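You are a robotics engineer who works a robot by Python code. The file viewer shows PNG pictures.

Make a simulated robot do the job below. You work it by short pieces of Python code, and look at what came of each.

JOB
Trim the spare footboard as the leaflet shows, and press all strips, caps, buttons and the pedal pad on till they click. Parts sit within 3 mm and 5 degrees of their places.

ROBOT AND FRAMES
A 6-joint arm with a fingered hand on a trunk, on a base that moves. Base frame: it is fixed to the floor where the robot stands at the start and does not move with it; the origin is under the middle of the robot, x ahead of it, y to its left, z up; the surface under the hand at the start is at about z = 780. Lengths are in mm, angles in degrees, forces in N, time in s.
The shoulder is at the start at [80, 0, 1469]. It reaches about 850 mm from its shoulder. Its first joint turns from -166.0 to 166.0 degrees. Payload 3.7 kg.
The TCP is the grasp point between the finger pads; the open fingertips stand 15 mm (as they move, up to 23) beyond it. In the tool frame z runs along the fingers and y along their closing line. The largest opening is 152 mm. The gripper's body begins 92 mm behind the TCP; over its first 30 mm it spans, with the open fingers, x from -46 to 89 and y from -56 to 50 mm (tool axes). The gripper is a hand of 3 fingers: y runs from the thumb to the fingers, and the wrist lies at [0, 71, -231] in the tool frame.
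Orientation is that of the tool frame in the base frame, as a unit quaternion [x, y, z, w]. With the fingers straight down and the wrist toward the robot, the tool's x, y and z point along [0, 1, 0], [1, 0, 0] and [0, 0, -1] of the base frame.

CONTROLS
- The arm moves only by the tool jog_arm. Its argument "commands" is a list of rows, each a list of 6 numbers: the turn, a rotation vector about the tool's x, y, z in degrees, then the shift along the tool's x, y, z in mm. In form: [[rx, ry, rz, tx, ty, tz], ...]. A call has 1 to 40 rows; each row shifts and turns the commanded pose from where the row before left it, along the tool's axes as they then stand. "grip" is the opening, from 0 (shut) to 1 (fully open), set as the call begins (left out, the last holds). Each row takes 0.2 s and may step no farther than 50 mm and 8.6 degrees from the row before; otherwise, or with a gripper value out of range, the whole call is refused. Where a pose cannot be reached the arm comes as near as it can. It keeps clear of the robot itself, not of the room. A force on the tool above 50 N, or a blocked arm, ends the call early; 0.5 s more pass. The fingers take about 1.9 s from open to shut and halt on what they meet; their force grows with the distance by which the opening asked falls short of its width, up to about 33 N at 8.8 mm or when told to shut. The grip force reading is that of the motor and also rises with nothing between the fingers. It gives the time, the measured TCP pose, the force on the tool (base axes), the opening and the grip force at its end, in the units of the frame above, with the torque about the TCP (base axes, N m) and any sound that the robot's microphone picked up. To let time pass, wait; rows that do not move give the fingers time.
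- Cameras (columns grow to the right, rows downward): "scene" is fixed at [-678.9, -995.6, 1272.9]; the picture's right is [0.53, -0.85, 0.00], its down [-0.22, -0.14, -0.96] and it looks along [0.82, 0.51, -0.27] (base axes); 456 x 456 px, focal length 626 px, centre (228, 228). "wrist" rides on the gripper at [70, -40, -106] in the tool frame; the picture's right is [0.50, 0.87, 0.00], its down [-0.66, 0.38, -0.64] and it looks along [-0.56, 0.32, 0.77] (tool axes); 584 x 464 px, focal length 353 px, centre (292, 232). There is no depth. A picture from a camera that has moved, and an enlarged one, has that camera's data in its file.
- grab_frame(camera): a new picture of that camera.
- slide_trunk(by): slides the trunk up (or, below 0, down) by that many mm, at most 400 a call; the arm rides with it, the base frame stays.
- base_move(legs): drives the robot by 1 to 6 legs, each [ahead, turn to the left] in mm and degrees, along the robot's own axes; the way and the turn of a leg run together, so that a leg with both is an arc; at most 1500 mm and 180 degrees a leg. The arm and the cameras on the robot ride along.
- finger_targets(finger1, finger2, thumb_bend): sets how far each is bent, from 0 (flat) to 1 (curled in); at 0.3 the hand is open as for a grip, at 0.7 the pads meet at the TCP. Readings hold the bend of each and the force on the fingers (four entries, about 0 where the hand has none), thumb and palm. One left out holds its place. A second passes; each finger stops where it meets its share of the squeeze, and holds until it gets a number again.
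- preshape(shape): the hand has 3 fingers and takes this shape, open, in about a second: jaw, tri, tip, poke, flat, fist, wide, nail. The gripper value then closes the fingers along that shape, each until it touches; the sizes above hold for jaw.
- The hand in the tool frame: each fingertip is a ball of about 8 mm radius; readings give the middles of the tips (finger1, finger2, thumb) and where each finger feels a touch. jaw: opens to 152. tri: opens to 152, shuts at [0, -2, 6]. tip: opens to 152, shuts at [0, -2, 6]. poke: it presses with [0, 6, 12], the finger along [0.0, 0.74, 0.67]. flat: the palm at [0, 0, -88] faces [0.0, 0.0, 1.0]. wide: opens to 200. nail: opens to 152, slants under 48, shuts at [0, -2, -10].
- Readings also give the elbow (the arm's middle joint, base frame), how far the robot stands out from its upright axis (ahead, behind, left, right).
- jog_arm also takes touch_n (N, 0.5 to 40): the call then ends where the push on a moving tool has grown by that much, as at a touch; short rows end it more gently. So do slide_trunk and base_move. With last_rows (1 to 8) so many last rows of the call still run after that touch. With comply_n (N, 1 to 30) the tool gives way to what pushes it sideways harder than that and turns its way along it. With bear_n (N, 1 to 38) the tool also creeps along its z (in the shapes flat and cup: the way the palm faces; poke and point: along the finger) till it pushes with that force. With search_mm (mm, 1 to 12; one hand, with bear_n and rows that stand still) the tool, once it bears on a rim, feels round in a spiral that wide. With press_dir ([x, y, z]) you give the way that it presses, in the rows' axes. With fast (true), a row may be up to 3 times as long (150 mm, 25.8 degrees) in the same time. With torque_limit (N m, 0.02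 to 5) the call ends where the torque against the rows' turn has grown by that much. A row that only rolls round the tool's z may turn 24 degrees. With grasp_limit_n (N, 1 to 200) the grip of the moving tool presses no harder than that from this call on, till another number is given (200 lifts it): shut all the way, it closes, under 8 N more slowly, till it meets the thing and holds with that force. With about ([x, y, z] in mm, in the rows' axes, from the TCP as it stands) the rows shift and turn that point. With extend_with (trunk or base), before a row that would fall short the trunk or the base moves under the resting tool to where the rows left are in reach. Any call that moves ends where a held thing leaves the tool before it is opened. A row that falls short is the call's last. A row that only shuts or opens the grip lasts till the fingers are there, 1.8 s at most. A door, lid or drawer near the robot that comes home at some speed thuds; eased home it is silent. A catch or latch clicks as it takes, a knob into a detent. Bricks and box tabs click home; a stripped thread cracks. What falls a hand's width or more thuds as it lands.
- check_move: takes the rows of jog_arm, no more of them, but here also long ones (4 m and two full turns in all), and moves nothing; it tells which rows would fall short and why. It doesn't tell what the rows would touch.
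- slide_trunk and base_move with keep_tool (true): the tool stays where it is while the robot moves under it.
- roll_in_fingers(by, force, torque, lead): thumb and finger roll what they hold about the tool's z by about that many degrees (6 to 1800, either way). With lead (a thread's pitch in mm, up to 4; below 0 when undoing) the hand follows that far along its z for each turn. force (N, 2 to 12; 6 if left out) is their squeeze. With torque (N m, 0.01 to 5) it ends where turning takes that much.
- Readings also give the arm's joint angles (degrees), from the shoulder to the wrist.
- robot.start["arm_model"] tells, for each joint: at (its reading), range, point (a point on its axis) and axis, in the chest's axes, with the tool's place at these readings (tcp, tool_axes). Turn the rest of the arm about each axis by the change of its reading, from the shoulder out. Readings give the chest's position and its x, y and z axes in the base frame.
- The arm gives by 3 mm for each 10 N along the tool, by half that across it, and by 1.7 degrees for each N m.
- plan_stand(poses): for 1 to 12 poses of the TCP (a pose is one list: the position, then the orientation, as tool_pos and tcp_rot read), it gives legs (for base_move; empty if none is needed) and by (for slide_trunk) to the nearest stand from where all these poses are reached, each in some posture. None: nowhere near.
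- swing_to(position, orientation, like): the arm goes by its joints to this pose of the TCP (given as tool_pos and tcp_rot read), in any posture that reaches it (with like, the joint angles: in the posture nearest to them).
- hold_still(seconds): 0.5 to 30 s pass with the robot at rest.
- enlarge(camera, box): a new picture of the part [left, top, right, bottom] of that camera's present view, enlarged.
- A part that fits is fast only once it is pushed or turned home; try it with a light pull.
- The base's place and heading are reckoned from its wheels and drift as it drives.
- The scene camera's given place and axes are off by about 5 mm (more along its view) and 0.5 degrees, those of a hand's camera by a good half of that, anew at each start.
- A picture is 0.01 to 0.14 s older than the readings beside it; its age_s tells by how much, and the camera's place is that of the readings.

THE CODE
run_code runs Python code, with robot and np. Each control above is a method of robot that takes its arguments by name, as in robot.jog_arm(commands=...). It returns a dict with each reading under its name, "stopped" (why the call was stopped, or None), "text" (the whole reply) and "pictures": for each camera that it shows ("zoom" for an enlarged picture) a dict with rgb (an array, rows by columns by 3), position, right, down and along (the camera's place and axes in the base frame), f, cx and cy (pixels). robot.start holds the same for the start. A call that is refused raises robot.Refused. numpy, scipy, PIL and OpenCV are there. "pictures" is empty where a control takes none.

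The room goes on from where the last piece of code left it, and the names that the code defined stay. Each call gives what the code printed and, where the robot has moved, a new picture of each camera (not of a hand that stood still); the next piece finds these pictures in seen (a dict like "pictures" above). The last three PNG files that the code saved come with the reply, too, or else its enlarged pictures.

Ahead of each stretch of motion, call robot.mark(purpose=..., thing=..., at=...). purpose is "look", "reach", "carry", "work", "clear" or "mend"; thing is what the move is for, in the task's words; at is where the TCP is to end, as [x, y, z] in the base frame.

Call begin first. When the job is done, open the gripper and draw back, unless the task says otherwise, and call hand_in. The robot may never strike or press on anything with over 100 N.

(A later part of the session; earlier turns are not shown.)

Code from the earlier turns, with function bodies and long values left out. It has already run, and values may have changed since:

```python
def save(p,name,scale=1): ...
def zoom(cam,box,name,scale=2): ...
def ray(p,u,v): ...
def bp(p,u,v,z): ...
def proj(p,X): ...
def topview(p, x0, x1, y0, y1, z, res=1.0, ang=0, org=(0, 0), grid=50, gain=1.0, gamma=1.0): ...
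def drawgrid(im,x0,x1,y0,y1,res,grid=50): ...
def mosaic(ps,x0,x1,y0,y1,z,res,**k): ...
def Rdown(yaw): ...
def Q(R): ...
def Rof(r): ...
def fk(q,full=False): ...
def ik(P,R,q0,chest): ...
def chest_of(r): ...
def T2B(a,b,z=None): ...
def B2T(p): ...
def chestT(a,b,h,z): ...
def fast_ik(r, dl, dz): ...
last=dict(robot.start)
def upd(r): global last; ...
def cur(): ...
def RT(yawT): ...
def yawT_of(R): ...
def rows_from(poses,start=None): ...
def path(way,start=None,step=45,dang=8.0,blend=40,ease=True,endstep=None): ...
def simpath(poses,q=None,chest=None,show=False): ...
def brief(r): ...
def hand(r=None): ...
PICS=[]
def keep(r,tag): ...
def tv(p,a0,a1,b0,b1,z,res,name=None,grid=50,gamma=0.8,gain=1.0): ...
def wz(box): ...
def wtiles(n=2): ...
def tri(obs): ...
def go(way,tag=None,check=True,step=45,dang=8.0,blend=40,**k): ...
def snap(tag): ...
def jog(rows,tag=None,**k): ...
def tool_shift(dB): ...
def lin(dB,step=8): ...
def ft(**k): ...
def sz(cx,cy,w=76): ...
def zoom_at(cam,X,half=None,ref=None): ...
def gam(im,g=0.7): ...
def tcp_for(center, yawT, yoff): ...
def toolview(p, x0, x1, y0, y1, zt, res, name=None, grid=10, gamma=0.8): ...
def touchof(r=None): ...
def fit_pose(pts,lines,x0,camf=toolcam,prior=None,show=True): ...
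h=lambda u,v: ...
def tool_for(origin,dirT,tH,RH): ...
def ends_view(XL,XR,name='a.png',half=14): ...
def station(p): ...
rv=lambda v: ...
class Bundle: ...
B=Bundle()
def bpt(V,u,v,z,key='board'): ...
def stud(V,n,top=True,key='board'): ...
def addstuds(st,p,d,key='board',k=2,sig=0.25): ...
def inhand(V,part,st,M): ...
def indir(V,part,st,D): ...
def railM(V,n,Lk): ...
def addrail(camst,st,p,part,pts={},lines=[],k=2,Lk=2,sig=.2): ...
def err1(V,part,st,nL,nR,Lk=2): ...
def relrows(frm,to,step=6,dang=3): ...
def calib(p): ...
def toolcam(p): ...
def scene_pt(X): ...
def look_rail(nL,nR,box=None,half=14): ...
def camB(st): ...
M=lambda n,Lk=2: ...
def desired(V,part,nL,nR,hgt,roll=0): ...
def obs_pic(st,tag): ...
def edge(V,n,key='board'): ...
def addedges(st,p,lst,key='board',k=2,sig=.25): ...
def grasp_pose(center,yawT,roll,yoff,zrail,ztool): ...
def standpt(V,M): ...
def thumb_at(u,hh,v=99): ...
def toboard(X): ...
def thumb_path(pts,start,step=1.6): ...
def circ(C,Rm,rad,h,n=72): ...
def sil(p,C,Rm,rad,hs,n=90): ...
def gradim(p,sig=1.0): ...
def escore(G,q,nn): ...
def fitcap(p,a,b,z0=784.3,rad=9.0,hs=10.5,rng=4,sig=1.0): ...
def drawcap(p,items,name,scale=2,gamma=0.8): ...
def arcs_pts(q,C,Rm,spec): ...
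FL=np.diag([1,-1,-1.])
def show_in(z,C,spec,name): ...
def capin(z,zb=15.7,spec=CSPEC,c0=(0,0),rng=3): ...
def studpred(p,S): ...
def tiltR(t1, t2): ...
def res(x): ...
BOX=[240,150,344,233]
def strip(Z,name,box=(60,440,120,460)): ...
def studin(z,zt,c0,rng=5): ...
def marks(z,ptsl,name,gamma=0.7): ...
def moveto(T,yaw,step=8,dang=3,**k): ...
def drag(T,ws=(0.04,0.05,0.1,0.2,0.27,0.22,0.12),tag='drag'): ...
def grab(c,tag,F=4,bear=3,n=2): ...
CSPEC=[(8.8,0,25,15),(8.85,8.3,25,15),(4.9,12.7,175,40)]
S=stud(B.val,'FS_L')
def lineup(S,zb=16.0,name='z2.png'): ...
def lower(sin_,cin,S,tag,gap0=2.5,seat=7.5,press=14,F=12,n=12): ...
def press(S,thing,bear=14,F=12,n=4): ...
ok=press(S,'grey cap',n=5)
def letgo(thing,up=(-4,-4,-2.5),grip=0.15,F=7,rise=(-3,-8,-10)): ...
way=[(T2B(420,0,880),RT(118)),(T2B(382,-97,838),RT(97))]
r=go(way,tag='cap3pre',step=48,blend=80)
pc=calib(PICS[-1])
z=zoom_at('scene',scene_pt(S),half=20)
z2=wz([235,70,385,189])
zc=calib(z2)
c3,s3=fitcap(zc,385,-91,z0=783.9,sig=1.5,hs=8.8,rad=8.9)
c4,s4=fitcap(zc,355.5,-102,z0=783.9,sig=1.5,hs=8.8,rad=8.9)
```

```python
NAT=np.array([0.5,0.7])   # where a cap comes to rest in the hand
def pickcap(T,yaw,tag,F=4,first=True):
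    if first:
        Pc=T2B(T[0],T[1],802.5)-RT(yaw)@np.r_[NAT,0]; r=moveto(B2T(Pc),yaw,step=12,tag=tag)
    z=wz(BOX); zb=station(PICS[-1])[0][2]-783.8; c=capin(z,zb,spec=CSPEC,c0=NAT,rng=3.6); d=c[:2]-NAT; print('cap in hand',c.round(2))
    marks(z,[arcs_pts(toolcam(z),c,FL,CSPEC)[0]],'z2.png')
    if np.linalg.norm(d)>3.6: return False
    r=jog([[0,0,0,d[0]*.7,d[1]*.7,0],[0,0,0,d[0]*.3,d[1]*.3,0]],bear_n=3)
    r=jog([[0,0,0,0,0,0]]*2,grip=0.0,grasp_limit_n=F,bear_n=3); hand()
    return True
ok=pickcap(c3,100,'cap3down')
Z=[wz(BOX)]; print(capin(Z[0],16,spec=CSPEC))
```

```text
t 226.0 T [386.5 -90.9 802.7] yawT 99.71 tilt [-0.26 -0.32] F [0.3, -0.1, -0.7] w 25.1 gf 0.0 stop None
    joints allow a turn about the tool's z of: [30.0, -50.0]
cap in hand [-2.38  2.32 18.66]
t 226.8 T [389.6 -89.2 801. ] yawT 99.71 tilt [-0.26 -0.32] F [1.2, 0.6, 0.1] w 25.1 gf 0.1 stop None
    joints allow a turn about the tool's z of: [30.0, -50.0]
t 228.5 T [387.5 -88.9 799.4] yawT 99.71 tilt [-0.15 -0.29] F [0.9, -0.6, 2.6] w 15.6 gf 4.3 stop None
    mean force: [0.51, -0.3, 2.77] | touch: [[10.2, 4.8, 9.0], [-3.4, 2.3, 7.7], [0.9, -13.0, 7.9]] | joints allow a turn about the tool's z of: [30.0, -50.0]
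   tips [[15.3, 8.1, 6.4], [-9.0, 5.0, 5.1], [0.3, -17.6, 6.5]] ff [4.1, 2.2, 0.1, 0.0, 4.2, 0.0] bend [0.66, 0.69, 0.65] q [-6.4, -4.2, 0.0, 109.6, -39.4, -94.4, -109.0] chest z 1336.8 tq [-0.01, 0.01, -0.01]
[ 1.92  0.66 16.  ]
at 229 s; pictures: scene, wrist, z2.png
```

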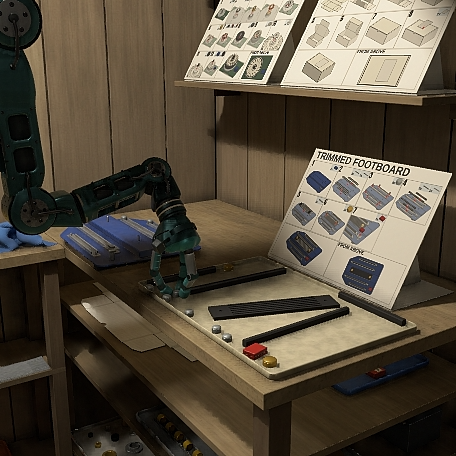

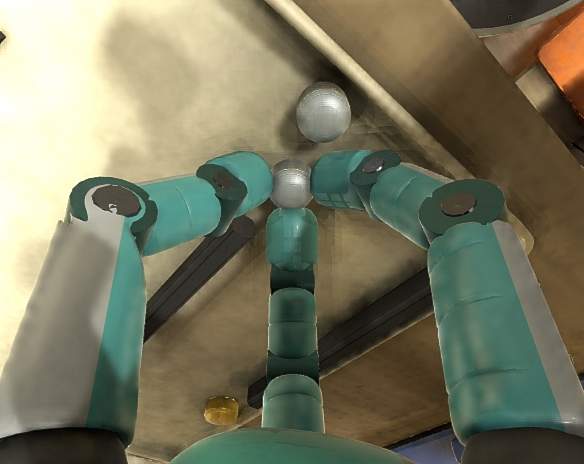

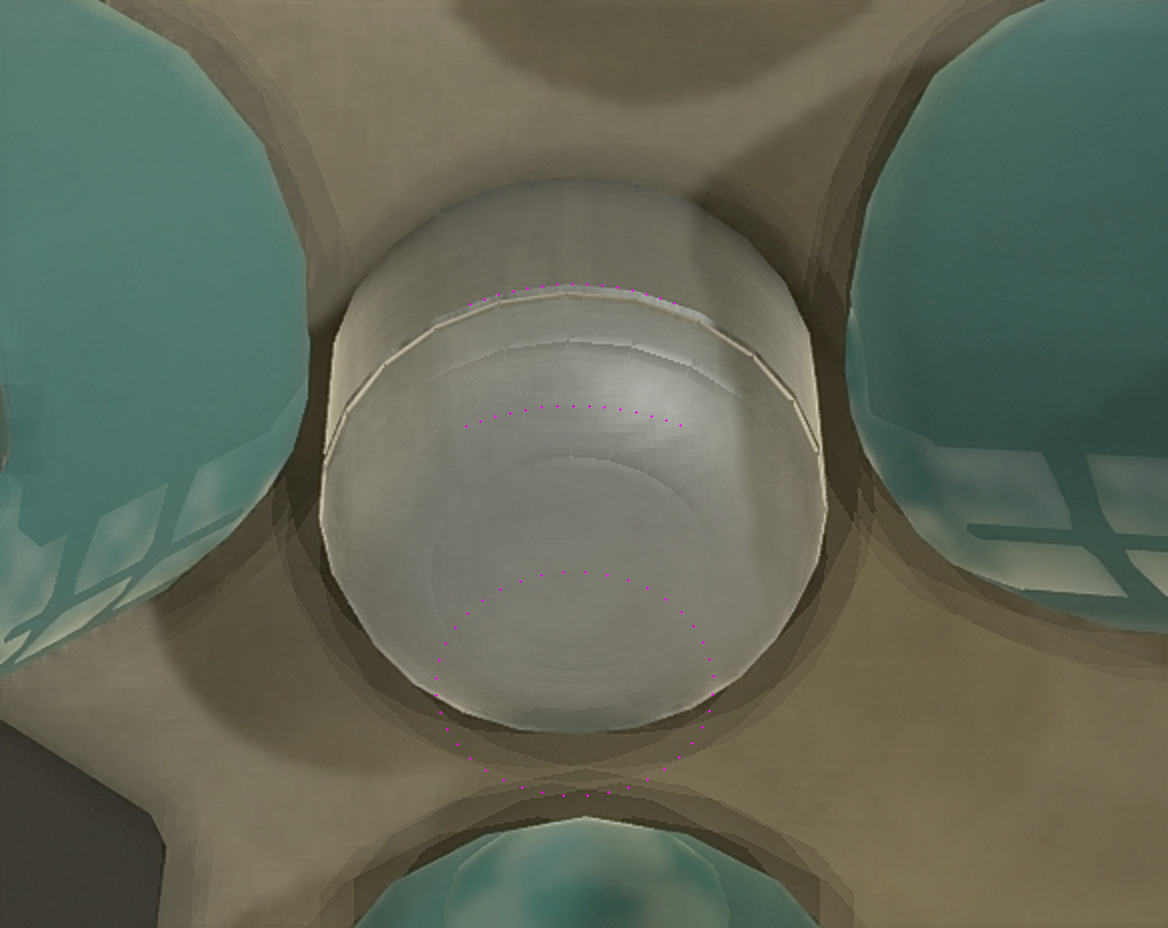

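```python
def capopen(z,zb,c0,rng=5,rad=8.9,hs=8.8,spec=None):
    q=toolcam(z); G=gradim(z,2.0); best=c0; spec=spec or CSPEC[:2]
    def pts(C):
        a=sil(q,C,FL,rad,hs,60); b=arcs_pts(q,C,FL,spec); return np.vstack([a[0],b[0]]),np.vstack([a[1],b[1]])
    for r_,st in ((rng,0.4),(0.4,0.08)):
        c=[(escore(G,*pts(np.array([best[0]+da,best[1]+db,zb]))),best[0]+da,best[1]+db) for da in np.arange(-r_,r_+.01,st) for db in np.arange(-r_,r_+.01,st)]
        s,*best=max(c)
    C=np.array([*best,zb]); return C,pts(C)[0]
c,pp=capopen(Z[0],15.8,(3,-2),rng=3); print(c); marks(Z[0],[pp],'z2.png')
```

```text
[ 5.2  -1.96 15.8 ]
at 229 s; pictures: z2.png
```

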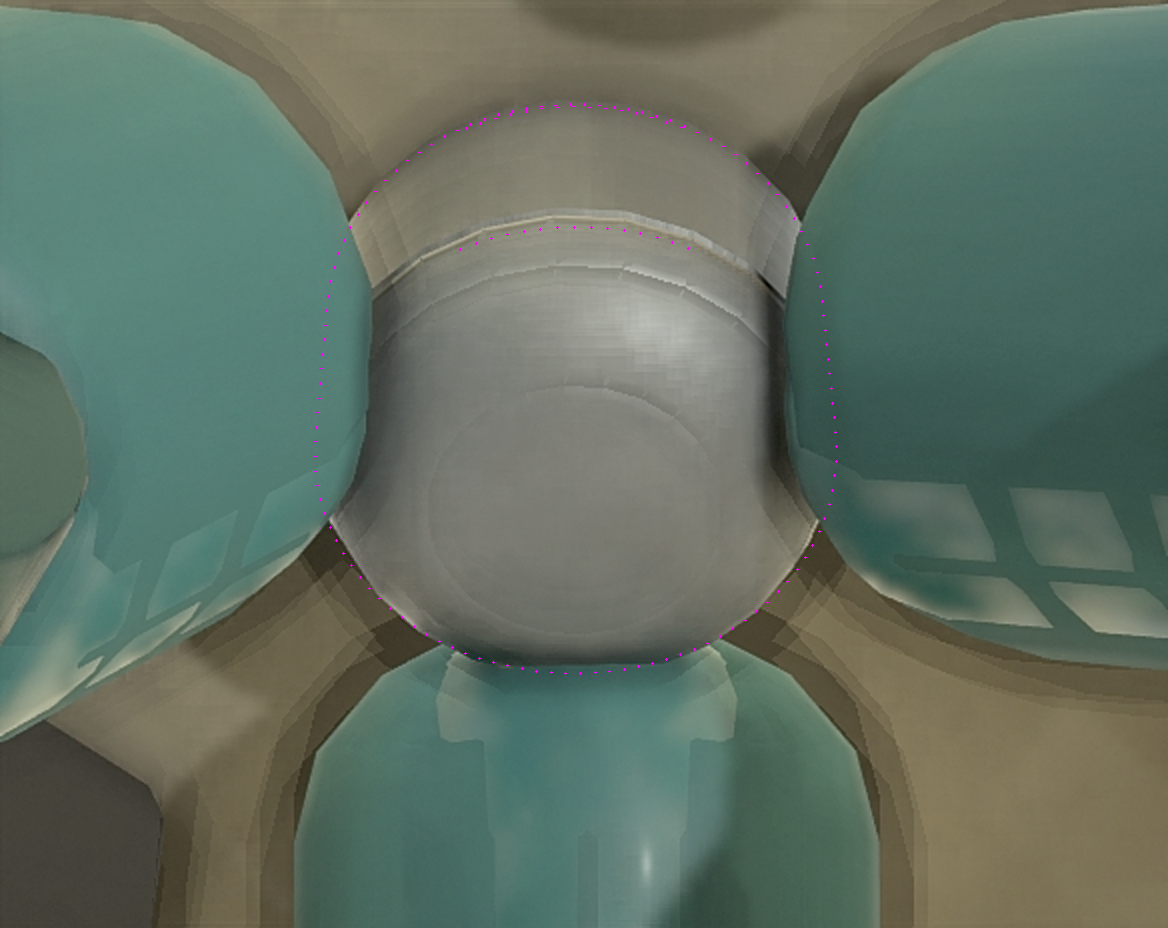

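```python
robot.mark(purpose='mend',thing='grey cap (centre the grip)',at=T2B(384,-92,800).tolist())
d=c[:2]-NAT
r=jog([[0,0,0,d[0]*.3,d[1]*.3,-1.2],[0,0,0,d[0]*.7,d[1]*.7,0]],grip=0.155,tag='cap3re')
def pickcap(T,yaw,tag,F=4,first=True):
    if first:
        Pc=T2B(T[0],T[1],801.5)-RT(yaw)@np.r_[NAT,0]; r=moveto(B2T(Pc),yaw,step=12,tag=tag)
    z=wz(BOX); zb=station(PICS[-1])[0][2]-783.7; c,pp=capopen(z,zb,NAT); d=c[:2]-NAT; print('cap in hand',c.round(2))
    marks(z,[pp],'z2.png')
    if np.linalg.norm(d)>3.6: return False
    r=jog([[0,0,0,d[0]*.7,d[1]*.7,0],[0,0,0,d[0]*.3,d[1]*.3,0]],bear_n=3) if (np.linalg.norm(d)>0.8 or zb>16.8) else None
    r=jog([[0,0,0,0,0,0]]*2,grip=0.0,grasp_limit_n=F,bear_n=3); hand()
    rr=np.linalg.norm(np.array(r['fingertips'])[:,:2],axis=1); print('tip radii',rr.round(1))
    return np.ptp(rr)<4.5 and rr.mean()>13.5
ok=pickcap(c3,100,'cap3down',first=False)
Z=[wz(BOX)]; print(ok,capin(Z[0],16,spec=CSPEC,c0=NAT,rng=2.1))
```

```text
t 229.4 T [384.  -93.  799.5] yawT 99.71 tilt [-0.26 -0.32] F [0.1, 1.1, 1.4] w 21.2 gf 0.0 stop None
    touch: [[13.8, 10.8, 14.8], -, [-1.8, -22.6, 15.4]] | joints allow a turn about the tool's z of: [30.0, -50.0]
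cap in hand [ 4.54 -1.74 15.87]
False [-1.3   1.54 16.  ]
at 229 s; pictures: scene, wrist, z2.png
```

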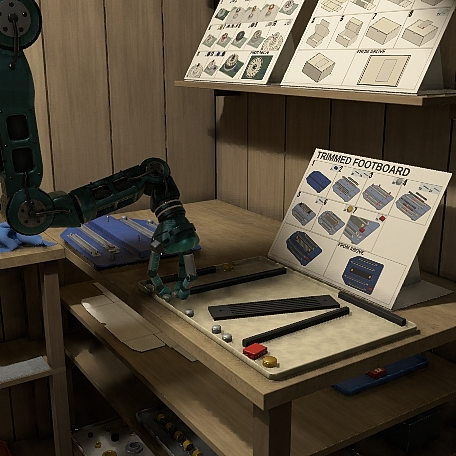

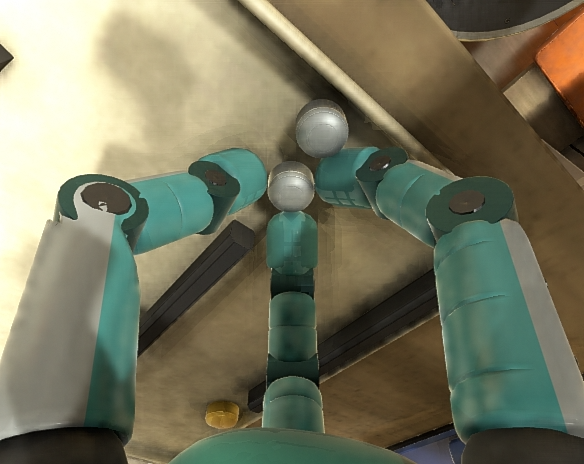

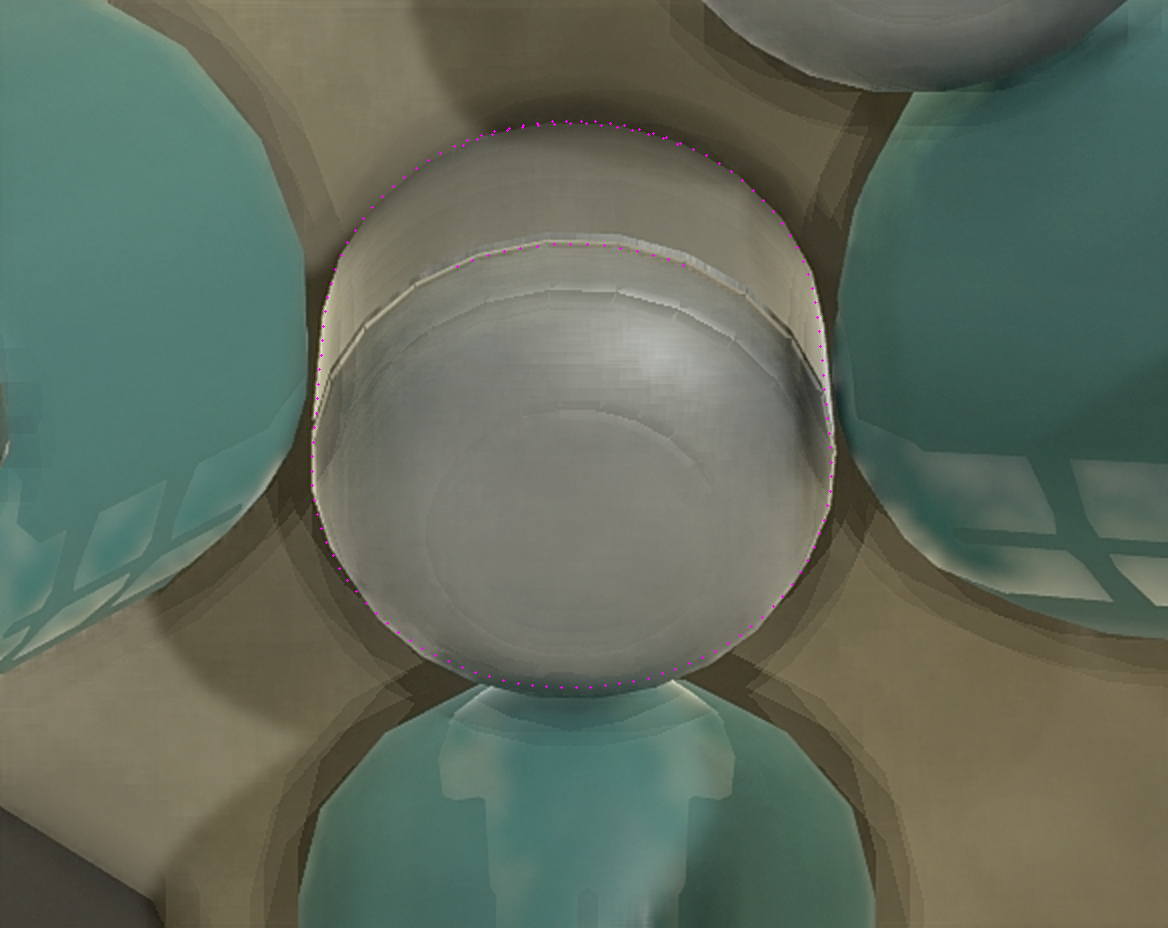

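```python
hand(); print(last['text'])
z2=wz([270,80,420,199]); save(z2,'z2.png',2)
```

```text
tips [[17.5, 9.8, 5.8], [-10.7, 6.9, 5.5], [0.1, -19.8, 5.9]] ff [0.3, 0.0, 0.0, 0.1, 0.8, 0.0] bend [0.64, 0.68, 0.63] q [-5.5, -4.8, 0.0, 110.3, -39.0, -94.0, -109.8] chest z 1336.1 tq [-0.04, 0.05, -0.03]
time: 229.4
tool_pos: [311.7, -242.8, 799.5]
tcp_rot: [0.127, 0.992, -0.002, -0.003]
wrist_force: [0.1, 1.1, 1.4]
torque: [-0.04, 0.05, -0.03]
gripper_width: 21.2
grip_force: 0.0
shape: jaw
bend: [0.64, 0.68, 0.63]
finger forces: [0.3, 0.0, 0.0, 0.1, 0.8, 0.0]
fingertips: [[17.5, 9.8, 5.8], [-10.7, 6.9, 5.5], [0.1, -19.8, 5.9]]
touch: [[13.8, 10.8, 14.8], -, [-1.8, -22.6, 15.4]]
joint angles: [-5.5, -4.8, 0.0, 110.3, -39.0, -94.0, -109.8]
elbow: [101.2, -54.3, 994.0]
joints allow a turn about the tool's z of: [30.0, -50.0]
trunk travel left (down, up): [-697.0, 143.0]
robot x, y, heading: [24.9, -7.0, -33.0]
stands out: [421.0, 268.0, 304.0, 304.0]
chest position: [25.4, -8.3, 1336.1]
chest axes: [[0.8405, -0.5418, 0.0003], [0.5418, 0.8405, 0.0], [-0.0002, 0.0002, 1.0]]
at 229 s; pictures: z2.png
```

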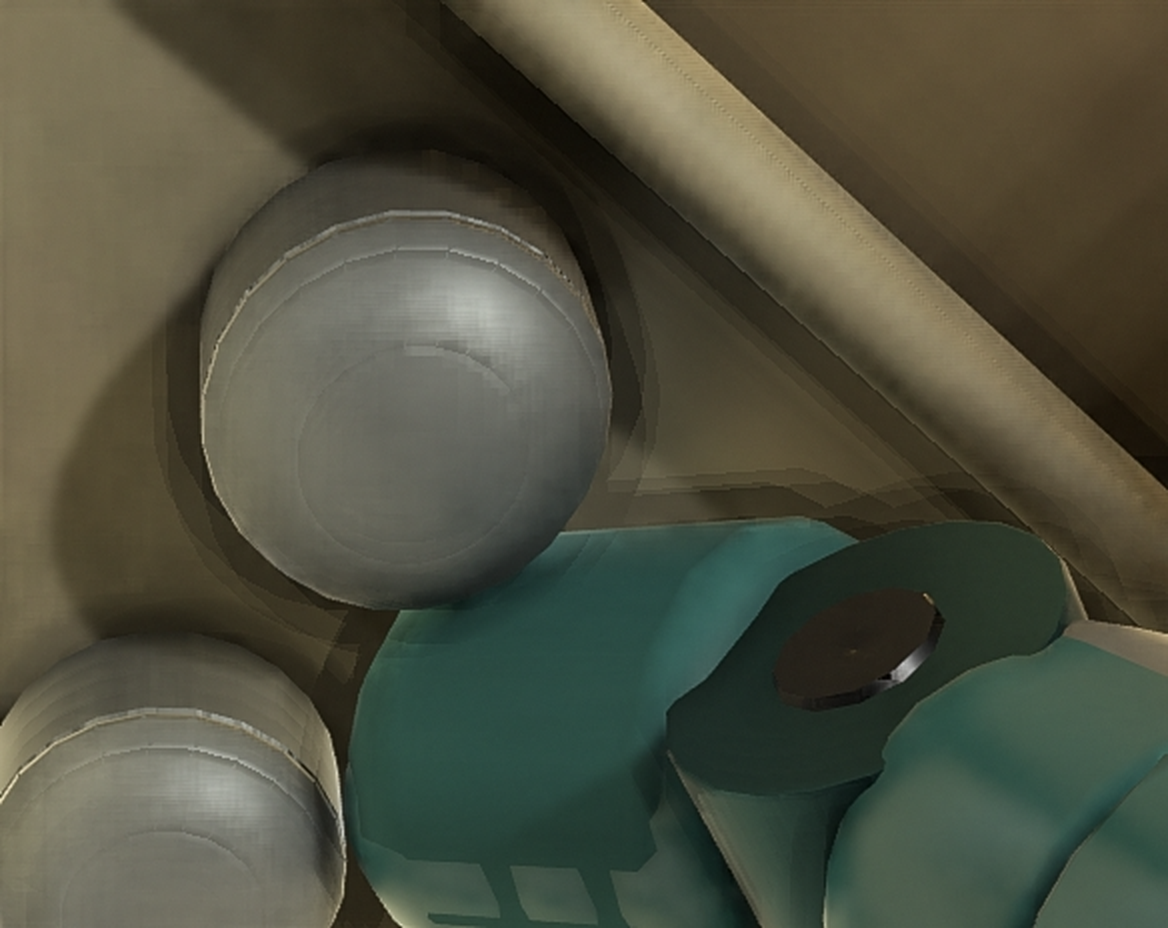

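```python
r=jog([[0,0,0,0,0,-1.2],[0,0,0,0,0,0],[0,0,0,0,0,0]],grip=0.19,tag='cap3re'); hand()
z=wz(BOX); zb=station(PICS[-1])[0][2]-783.7; c,pp=capopen(z,zb,(3,-1)); print(c); marks(z,[pp],'z2.png')
```

```text
t 230.4 T [384.7 -91.7 799.8] yawT 99.71 tilt [-0.26 -0.32] F [-0.3, 0.7, -0.1] w 29.3 gf 0.1 stop None
    mean force: [0.19, 0.2, 0.14] | joints allow a turn about the tool's z of: [30.0, -50.0]
   tips [[21.5, 12.3, 6.4], [-19.1, 11.0, 5.8], [0.3, -23.7, 6.4]] ff [0.0, 0.0, 0.0, 0.0, 0.0, 0.1] bend [0.62, 0.63, 0.62] q [-5.5, -4.8, 0.0, 110.5, -39.1, -94.1, -109.9] chest z 1336.1 tq [-0.01, 0.0, 0.0]
[ 4.56 -1.6  16.09]
at 230 s; pictures: scene, wrist, z2.png
```

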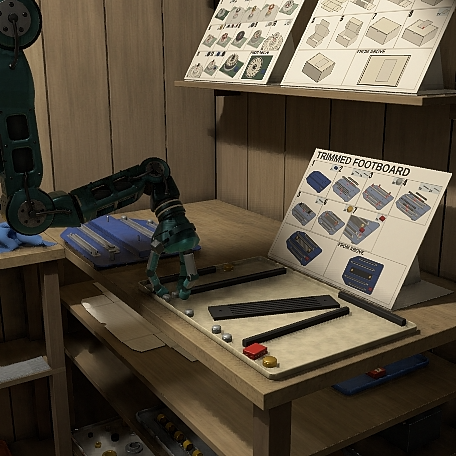

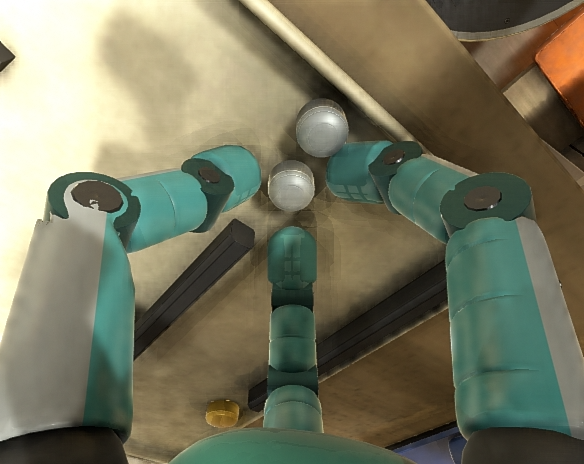

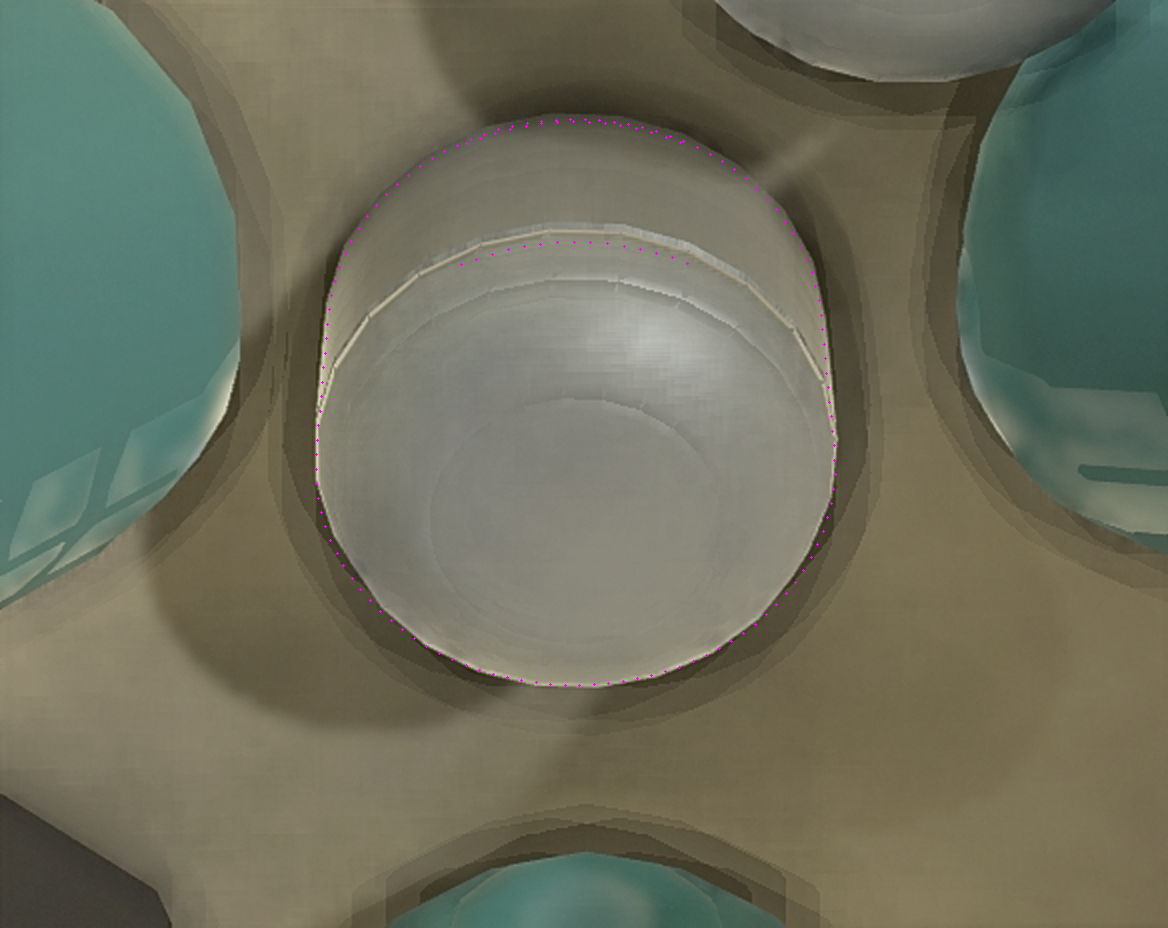

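```python
Ps,Rs=station(PICS[-1]); Cw=Ps+Rs@c; T=B2T(Cw-RT(92)@np.r_[NAT,0]); print(T)
r=moveto((T[0],T[1],800.0),92,step=3,dang=4,tag='cap3re',grip=0.16)
ok=pickcap(c3,92,'cap3down',first=False)
Z=[wz(BOX)]; print(ok,capin(Z[0],16,spec=CSPEC,c0=NAT,rng=2.1))
```

```text
[380.29 -95.33 783.73]
t 231.3 T [380.7 -95.5 801.2] yawT 92.04 tilt [0.28 0.3 ] F [0.0, 0.4, -0.4] w 23.0 gf 0.1 stop None
    joints allow a turn about the tool's z of: [20.0, -60.0]
cap in hand [ 0.94  0.34 17.6 ]
t 231.9 T [380.2 -95.6 800.7] yawT 92.15 tilt [0.39 0.33] F [-0.3, -0.2, 1.9] w 23.4 gf 0.2 stop None
    touch: [-, [-14.7, 8.8, 15.2], [1.1, -21.8, 16.0]] | joints allow a turn about the tool's z of: [20.0, -60.0]
t 232.8 T [378.8 -96.4 799.3] yawT 92.15 tilt [0.28 0.3 ] F [-0.7, 0.7, 3.3] w 15.4 gf 3.5 stop None
    mean force: [-0.01, 0.08, 3.88] | touch: [[7.9, 4.1, 6.6], [-9.1, 4.3, 8.5], [0.5, -12.0, 9.7]] | joints allow a turn about the tool's z of: [20.0, -60.0]
   tips [[13.2, 8.3, 5.4], [-12.7, 6.5, 5.7], [0.2, -15.7, 5.9]] ff [3.3, 5.0, 0.0, 0.0, 5.9, 0.0] bend [0.66, 0.67, 0.66] q [-4.7, -4.2, 0.0, 109.7, -40.0, -98.0, -104.4] chest z 1336.1 tq [-0.05, 0.0, 0.03]
tip radii [15.6 14.3 15.7]
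True [ 1.4   0.88 16.  ]
at 233 s; pictures: scene, wrist, z2.png
```

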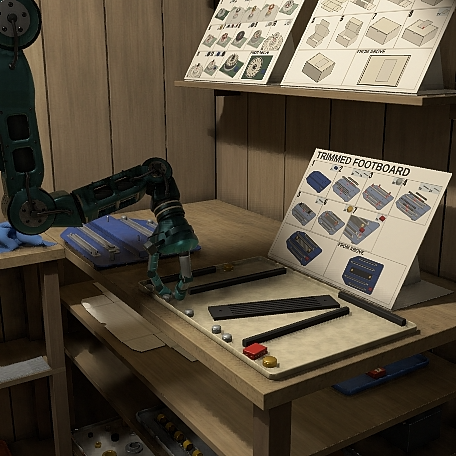

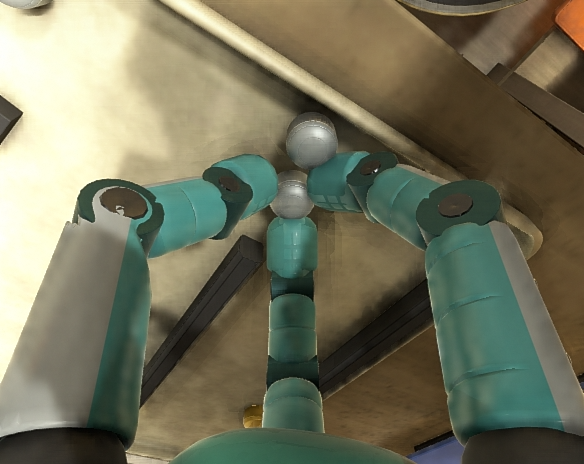

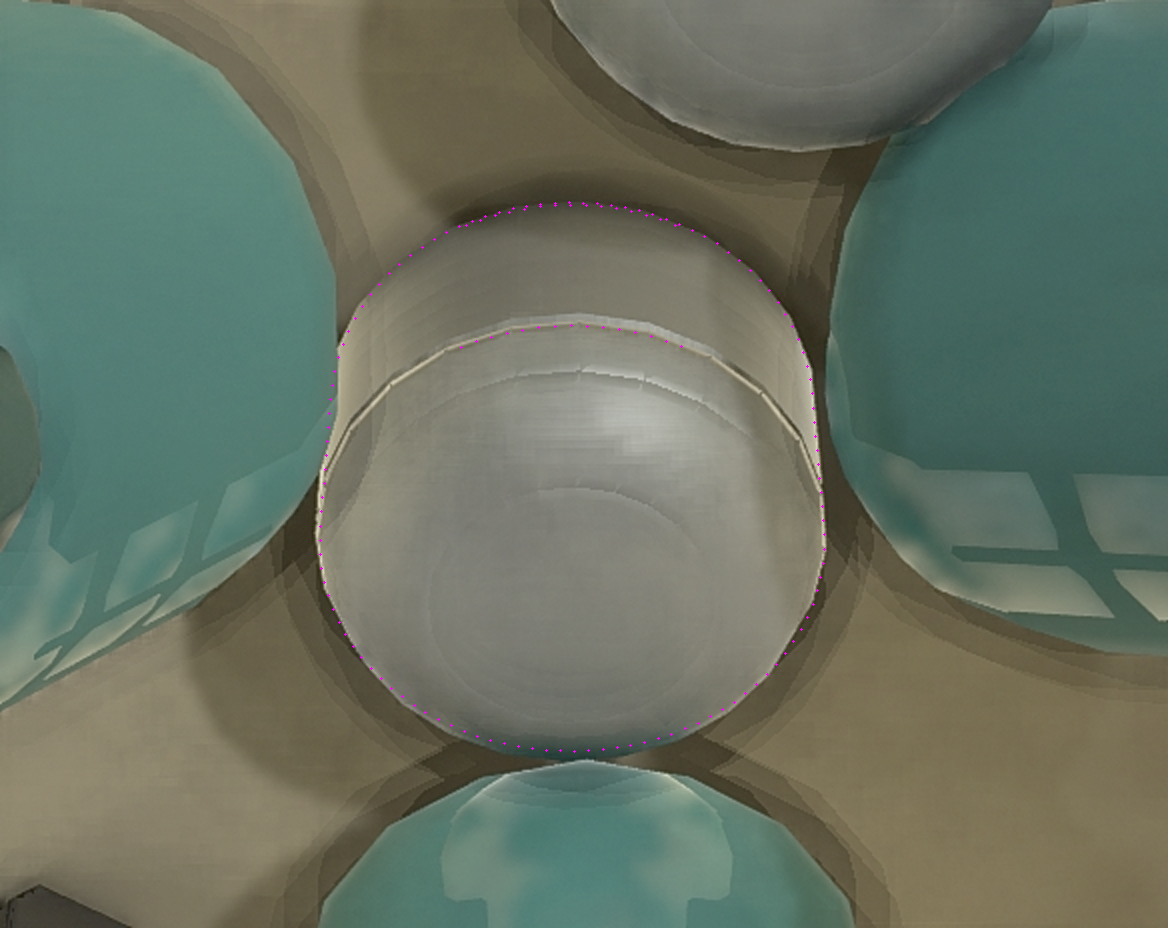

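```python
def carrycap(name,yaw,via,tag,cin=None,step=28,hgt=22):
    S=stud(B.val,name); cin=np.r_[1.0,1.0,16.0] if cin is None else cin
    robot.mark(purpose='carry',thing='grey cap',at=(S+[0,0,8]).tolist())
    P,R=cur(); Rt=RT(yaw); hov=S+[0,0,hgt]-Rt@cin
    P1=P+[0,0,14]
    poses=[(P+[0,0,5],R),(P1,R)]+path([(P+[0,0,34],R)]+via+[(hov,Rt)],start=(P1,R),step=step,dang=5.5,blend=36)
    s=simpath(poses); print(s); assert s['err']<1.5
    rows=rows_from(poses); assert len(rows)<=40
    r=jog(rows,tag=tag); hand(); return S
S=carrycap('FS_R',148.5,[],'c3hov')
z2,sin_,cin=lineup(S)
```

```text
{'err': np.float64(0.0), 'elbow_z': 993, 'j6': -104, 'j7': 119, 'q': array([ -41.01,   28.65,    0.  ,   75.46,  -35.47,  -85.01, -118.95])}
t 236.7 T [555.1 200.9 849.9] yawT 148.60 tilt [-0.42 -0.22] F [-0.1, -0.2, 0.4] w 15.0 gf 4.0 stop None
    touch: [[8.1, 3.3, 7.4], [-7.5, 4.8, 8.2], [-0.7, -9.5, 8.5]] | joints allow a turn about the tool's z of: [80.0, -50.0]
   tips [[13.2, 8.3, 5.4], [-12.7, 6.5, 5.7], [0.2, -15.7, 5.9]] ff [2.9, 3.5, 0.0, 0.1, 3.5, 0.1] bend [0.66, 0.67, 0.66] q [-40.7, 29.5, 0.0, 73.1, -35.4, -84.0, -118.6] chest z 1336.1 tq [-0.01, 0.0, -0.02]
stud [ 2.39  2.88 34.75] pred [ 3.69  3.18 34.75] cap [ 1.9   0.46 16.  ]
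at 237 s; pictures: scene, wrist, z2.png
```

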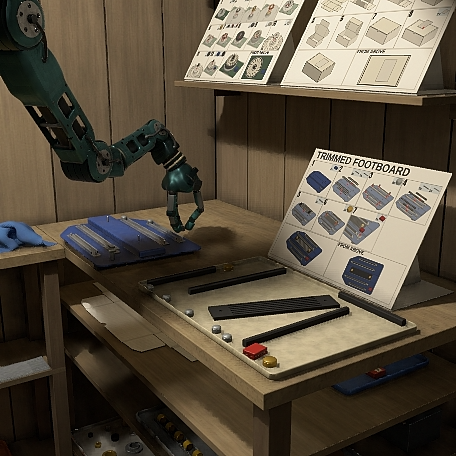

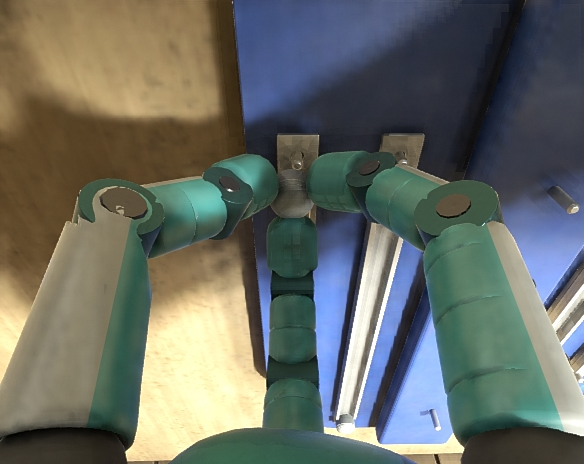

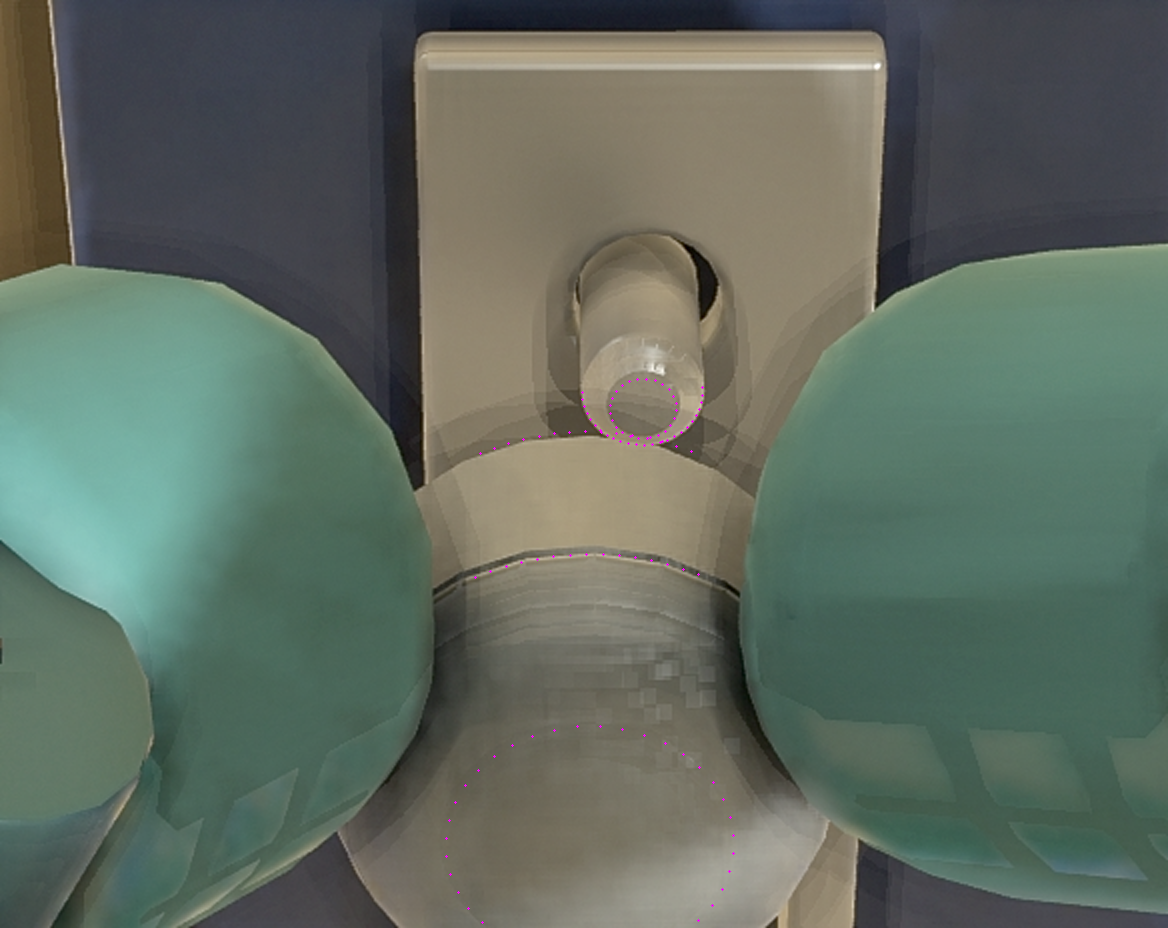

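```python
gap=lower(sin_,cin,S,'c3touch')
ok=False
if gap<5.0: ok=press(S,'grey cap',n=4); print(ok)
z=zoom_at('scene',scene_pt(S),half=20); save(z,'z1.png',2)
```

```text
t 238.0 T [552.6 201.  832.9] yawT 148.49 tilt [-0.42 -0.22] F [-0.9, -0.2, -1.2] w 15.2 gf 3.8 stop None
    touch: [[8.1, 4.9, 7.1], [-8.2, 3.7, 8.5], [-0.4, -8.8, 7.7]] | joints allow a turn about the tool's z of: [70.0, -50.0]
t 240.8 T [553.  201.1 824.7] yawT 148.49 tilt [-0.33 -0.14] F [0.5, 0.0, 1.3] w 15.3 gf 3.9 stop stopped in row 11: the force on the tool changed by as much as was asked; the commanded pose now lies on the row's line, as far along as the tool got
    touch: [[7.6, 4.3, 6.9], [-7.3, 4.5, 7.2], [-0.1, -8.6, 6.6]] | joints allow a turn about the tool's z of: [60.0, -50.0] | stopped in row 11: the force on the tool changed by as much as was asked; the commanded pose now lies on the row's line, as far along as the tool got
bottom above seat 2.2
   tips [[13.2, 8.3, 5.4], [-12.2, 6.6, 5.2], [0.2, -15.7, 5.9]] ff [3.1, 3.8, 0.0, 0.1, 4.1, 0.0] bend [0.67, 0.67, 0.66] q [-41.0, 28.9, 0.0, 68.8, -35.9, -80.0, -115.4] chest z 1336.1 tq [0.0, 0.0, 0.01]
t 242.1 T [553.5 201.4 822.3] yawT 148.38 tilt [ 0.08 -0.09] F [-1.8, 0.6, 12.2] w 15.8 gf 12.1 stop None
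    mean force: [-1.05, 0.76, 9.58] | touch: [[8.4, 4.7, 4.9], [-9.3, 4.8, 5.9], [-0.1, -9.7, 4.6]] | joints allow a turn about the tool's z of: [60.0, -50.0]
   tips [[12.5, 6.7, 4.5], [-10.7, 6.3, 4.8], [0.2, -15.7, 5.9]] ff [12.0, 18.7, 0.0, 0.1, 12.5, 0.1] bend [0.67, 0.68, 0.66] q [-41.0, 28.9, 0.0, 68.0, -36.0, -79.1, -114.7] chest z 1337.0 tq [0.08, 0.0, 0.0]
False
at 242 s; pictures: scene, wrist, z1.png
```

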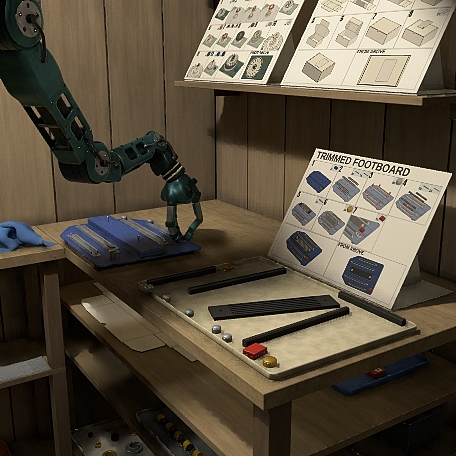

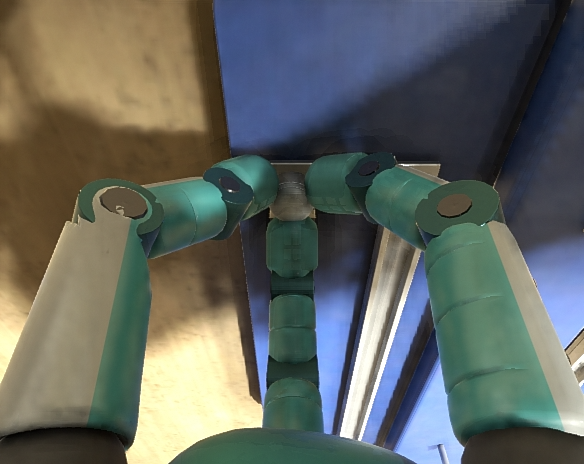

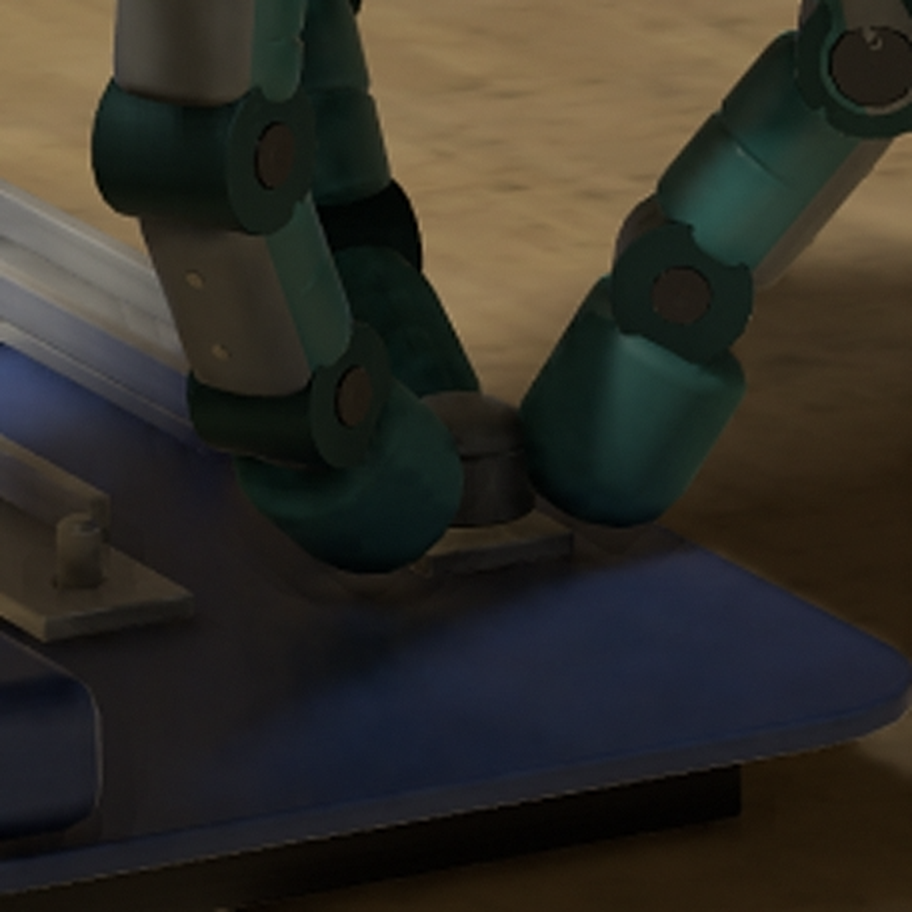

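```python
ok=press(S,'grey cap',bear=22,F=20,n=4); print(ok)
z=zoom_at('scene',scene_pt(S),half=20); save(z,'z1.png',2)
```

```text
t 243.2 T [552.3 200.6 821.1] yawT 148.38 tilt [ 0.16 -0.01] F [-2.8, 0.2, 22.8] w 16.4 gf 20.2 stop None
    mean force: [-3.14, 1.09, 18.56] | touch: [[9.2, 3.8, 7.3], [-8.2, 5.9, 6.2], [0.1, -10.1, 4.4]] | joints allow a turn about the tool's z of: [60.0, -50.0]
   tips [[11.9, 6.6, 3.4], [-11.3, 6.0, 3.4], [-0.3, -14.7, 5.6]] ff [29.4, 31.2, 0.1, 0.1, 18.6, 0.0] bend [0.68, 0.69, 0.66] q [-41.0, 29.1, 0.0, 67.0, -36.1, -78.5, -114.3] chest z 1336.5 tq [0.06, 0.07, -0.02]
False
at 243 s; pictures: scene, wrist, z1.png
```

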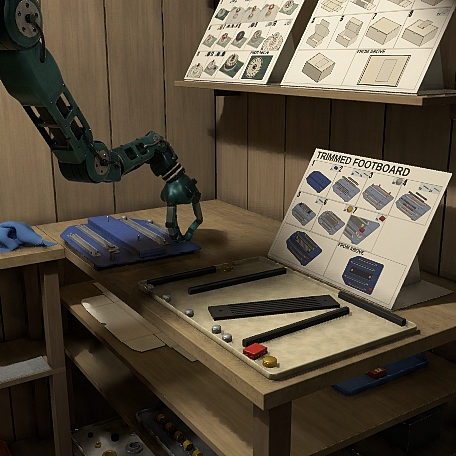

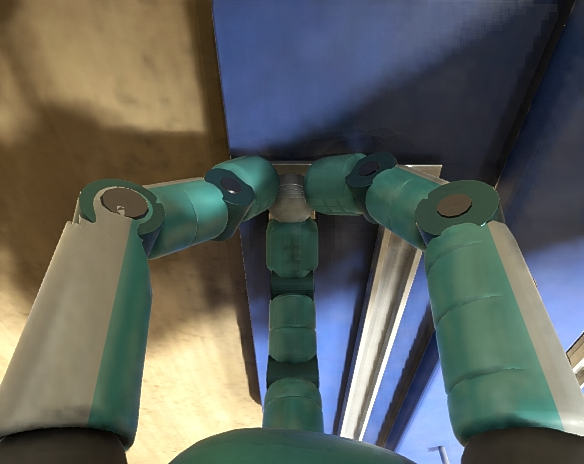

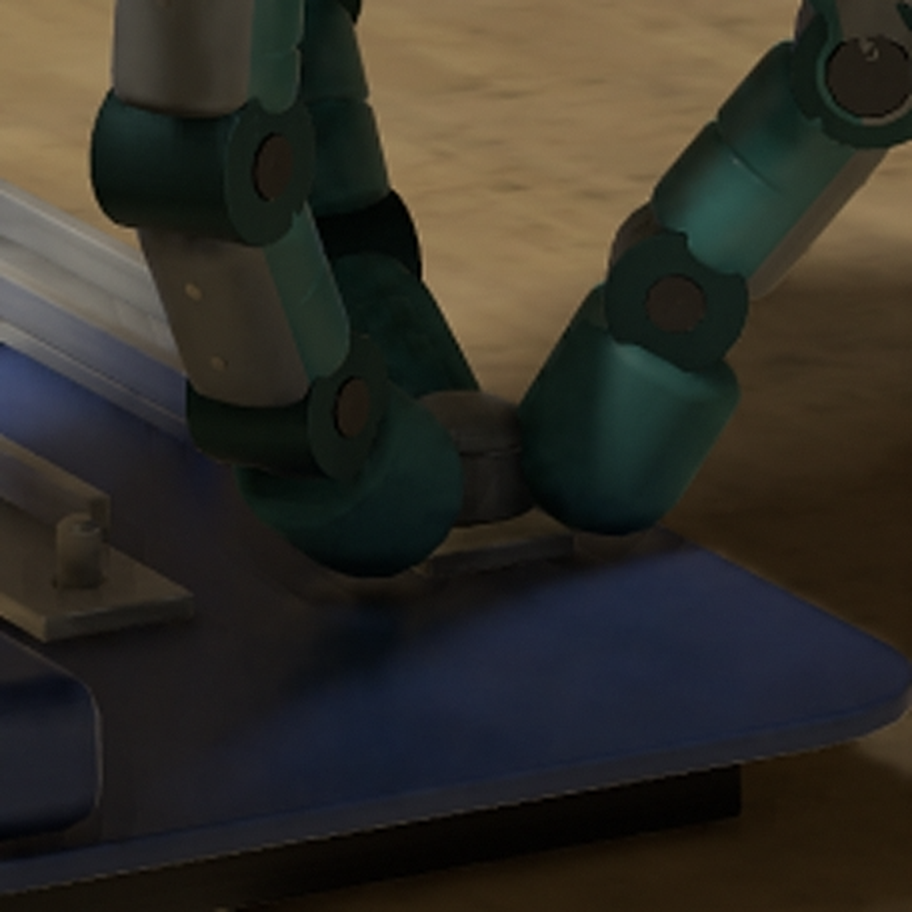

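```python
robot.mark(purpose='work',thing='grey cap (press on its top till it clicks)',at=(S+[0,0,16]).tolist())
r=jog([[0,0,0,0,0,-6],[0,0,0,0,0,-6]],grasp_limit_n=8)
r=jog([[0,0,0,0,0,-3],[0,0,0,0,0,-6],[0,0,0,0,0,-4]],grip=0.15,tag='c3rel'); hand()
z=wz(BOX); zb=station(PICS[-1])[0][2]-808; c,pp=capopen(z,zb,NAT); print(c); marks(z,[pp],'z2.png')
z=zoom_at('scene',scene_pt(S),half=20); save(z,'z1.png',2)
```

```text
t 244.0 T [551.8 201.  822.2] yawT 148.49 tilt [-0.33 -0.14] F [-0.6, -0.2, 2.2] w 15.8 gf 8.4 stop None
    touch: [[8.4, 4.0, 5.3], [-8.4, 3.9, 5.9], [-0.1, -9.7, 4.3]] | joints allow a turn about the tool's z of: [60.0, -50.0]
t 245.1 T [552.3 201.4 834.4] yawT 148.49 tilt [-0.26 -0.23] F [-0.1, 0.0, -0.8] w 21.9 gf 0.0 stop None
    joints allow a turn about the tool's z of: [70.0, -50.0]
   tips [[15.9, 9.2, 4.1], [-15.6, 8.4, 4.7], [-0.2, -19.7, 5.9]] ff [0.1, 0.0, 0.0, 0.0, 0.0, 0.1] bend [0.65, 0.66, 0.65] q [-41.0, 28.9, 0.0, 71.0, -35.7, -81.9, -116.6] chest z 1336.7 tq [0.0, 0.0, 0.0]
[-0.74 -4.7  25.77]
at 246 s; pictures: scene, wrist, z2.png, z1.png
```

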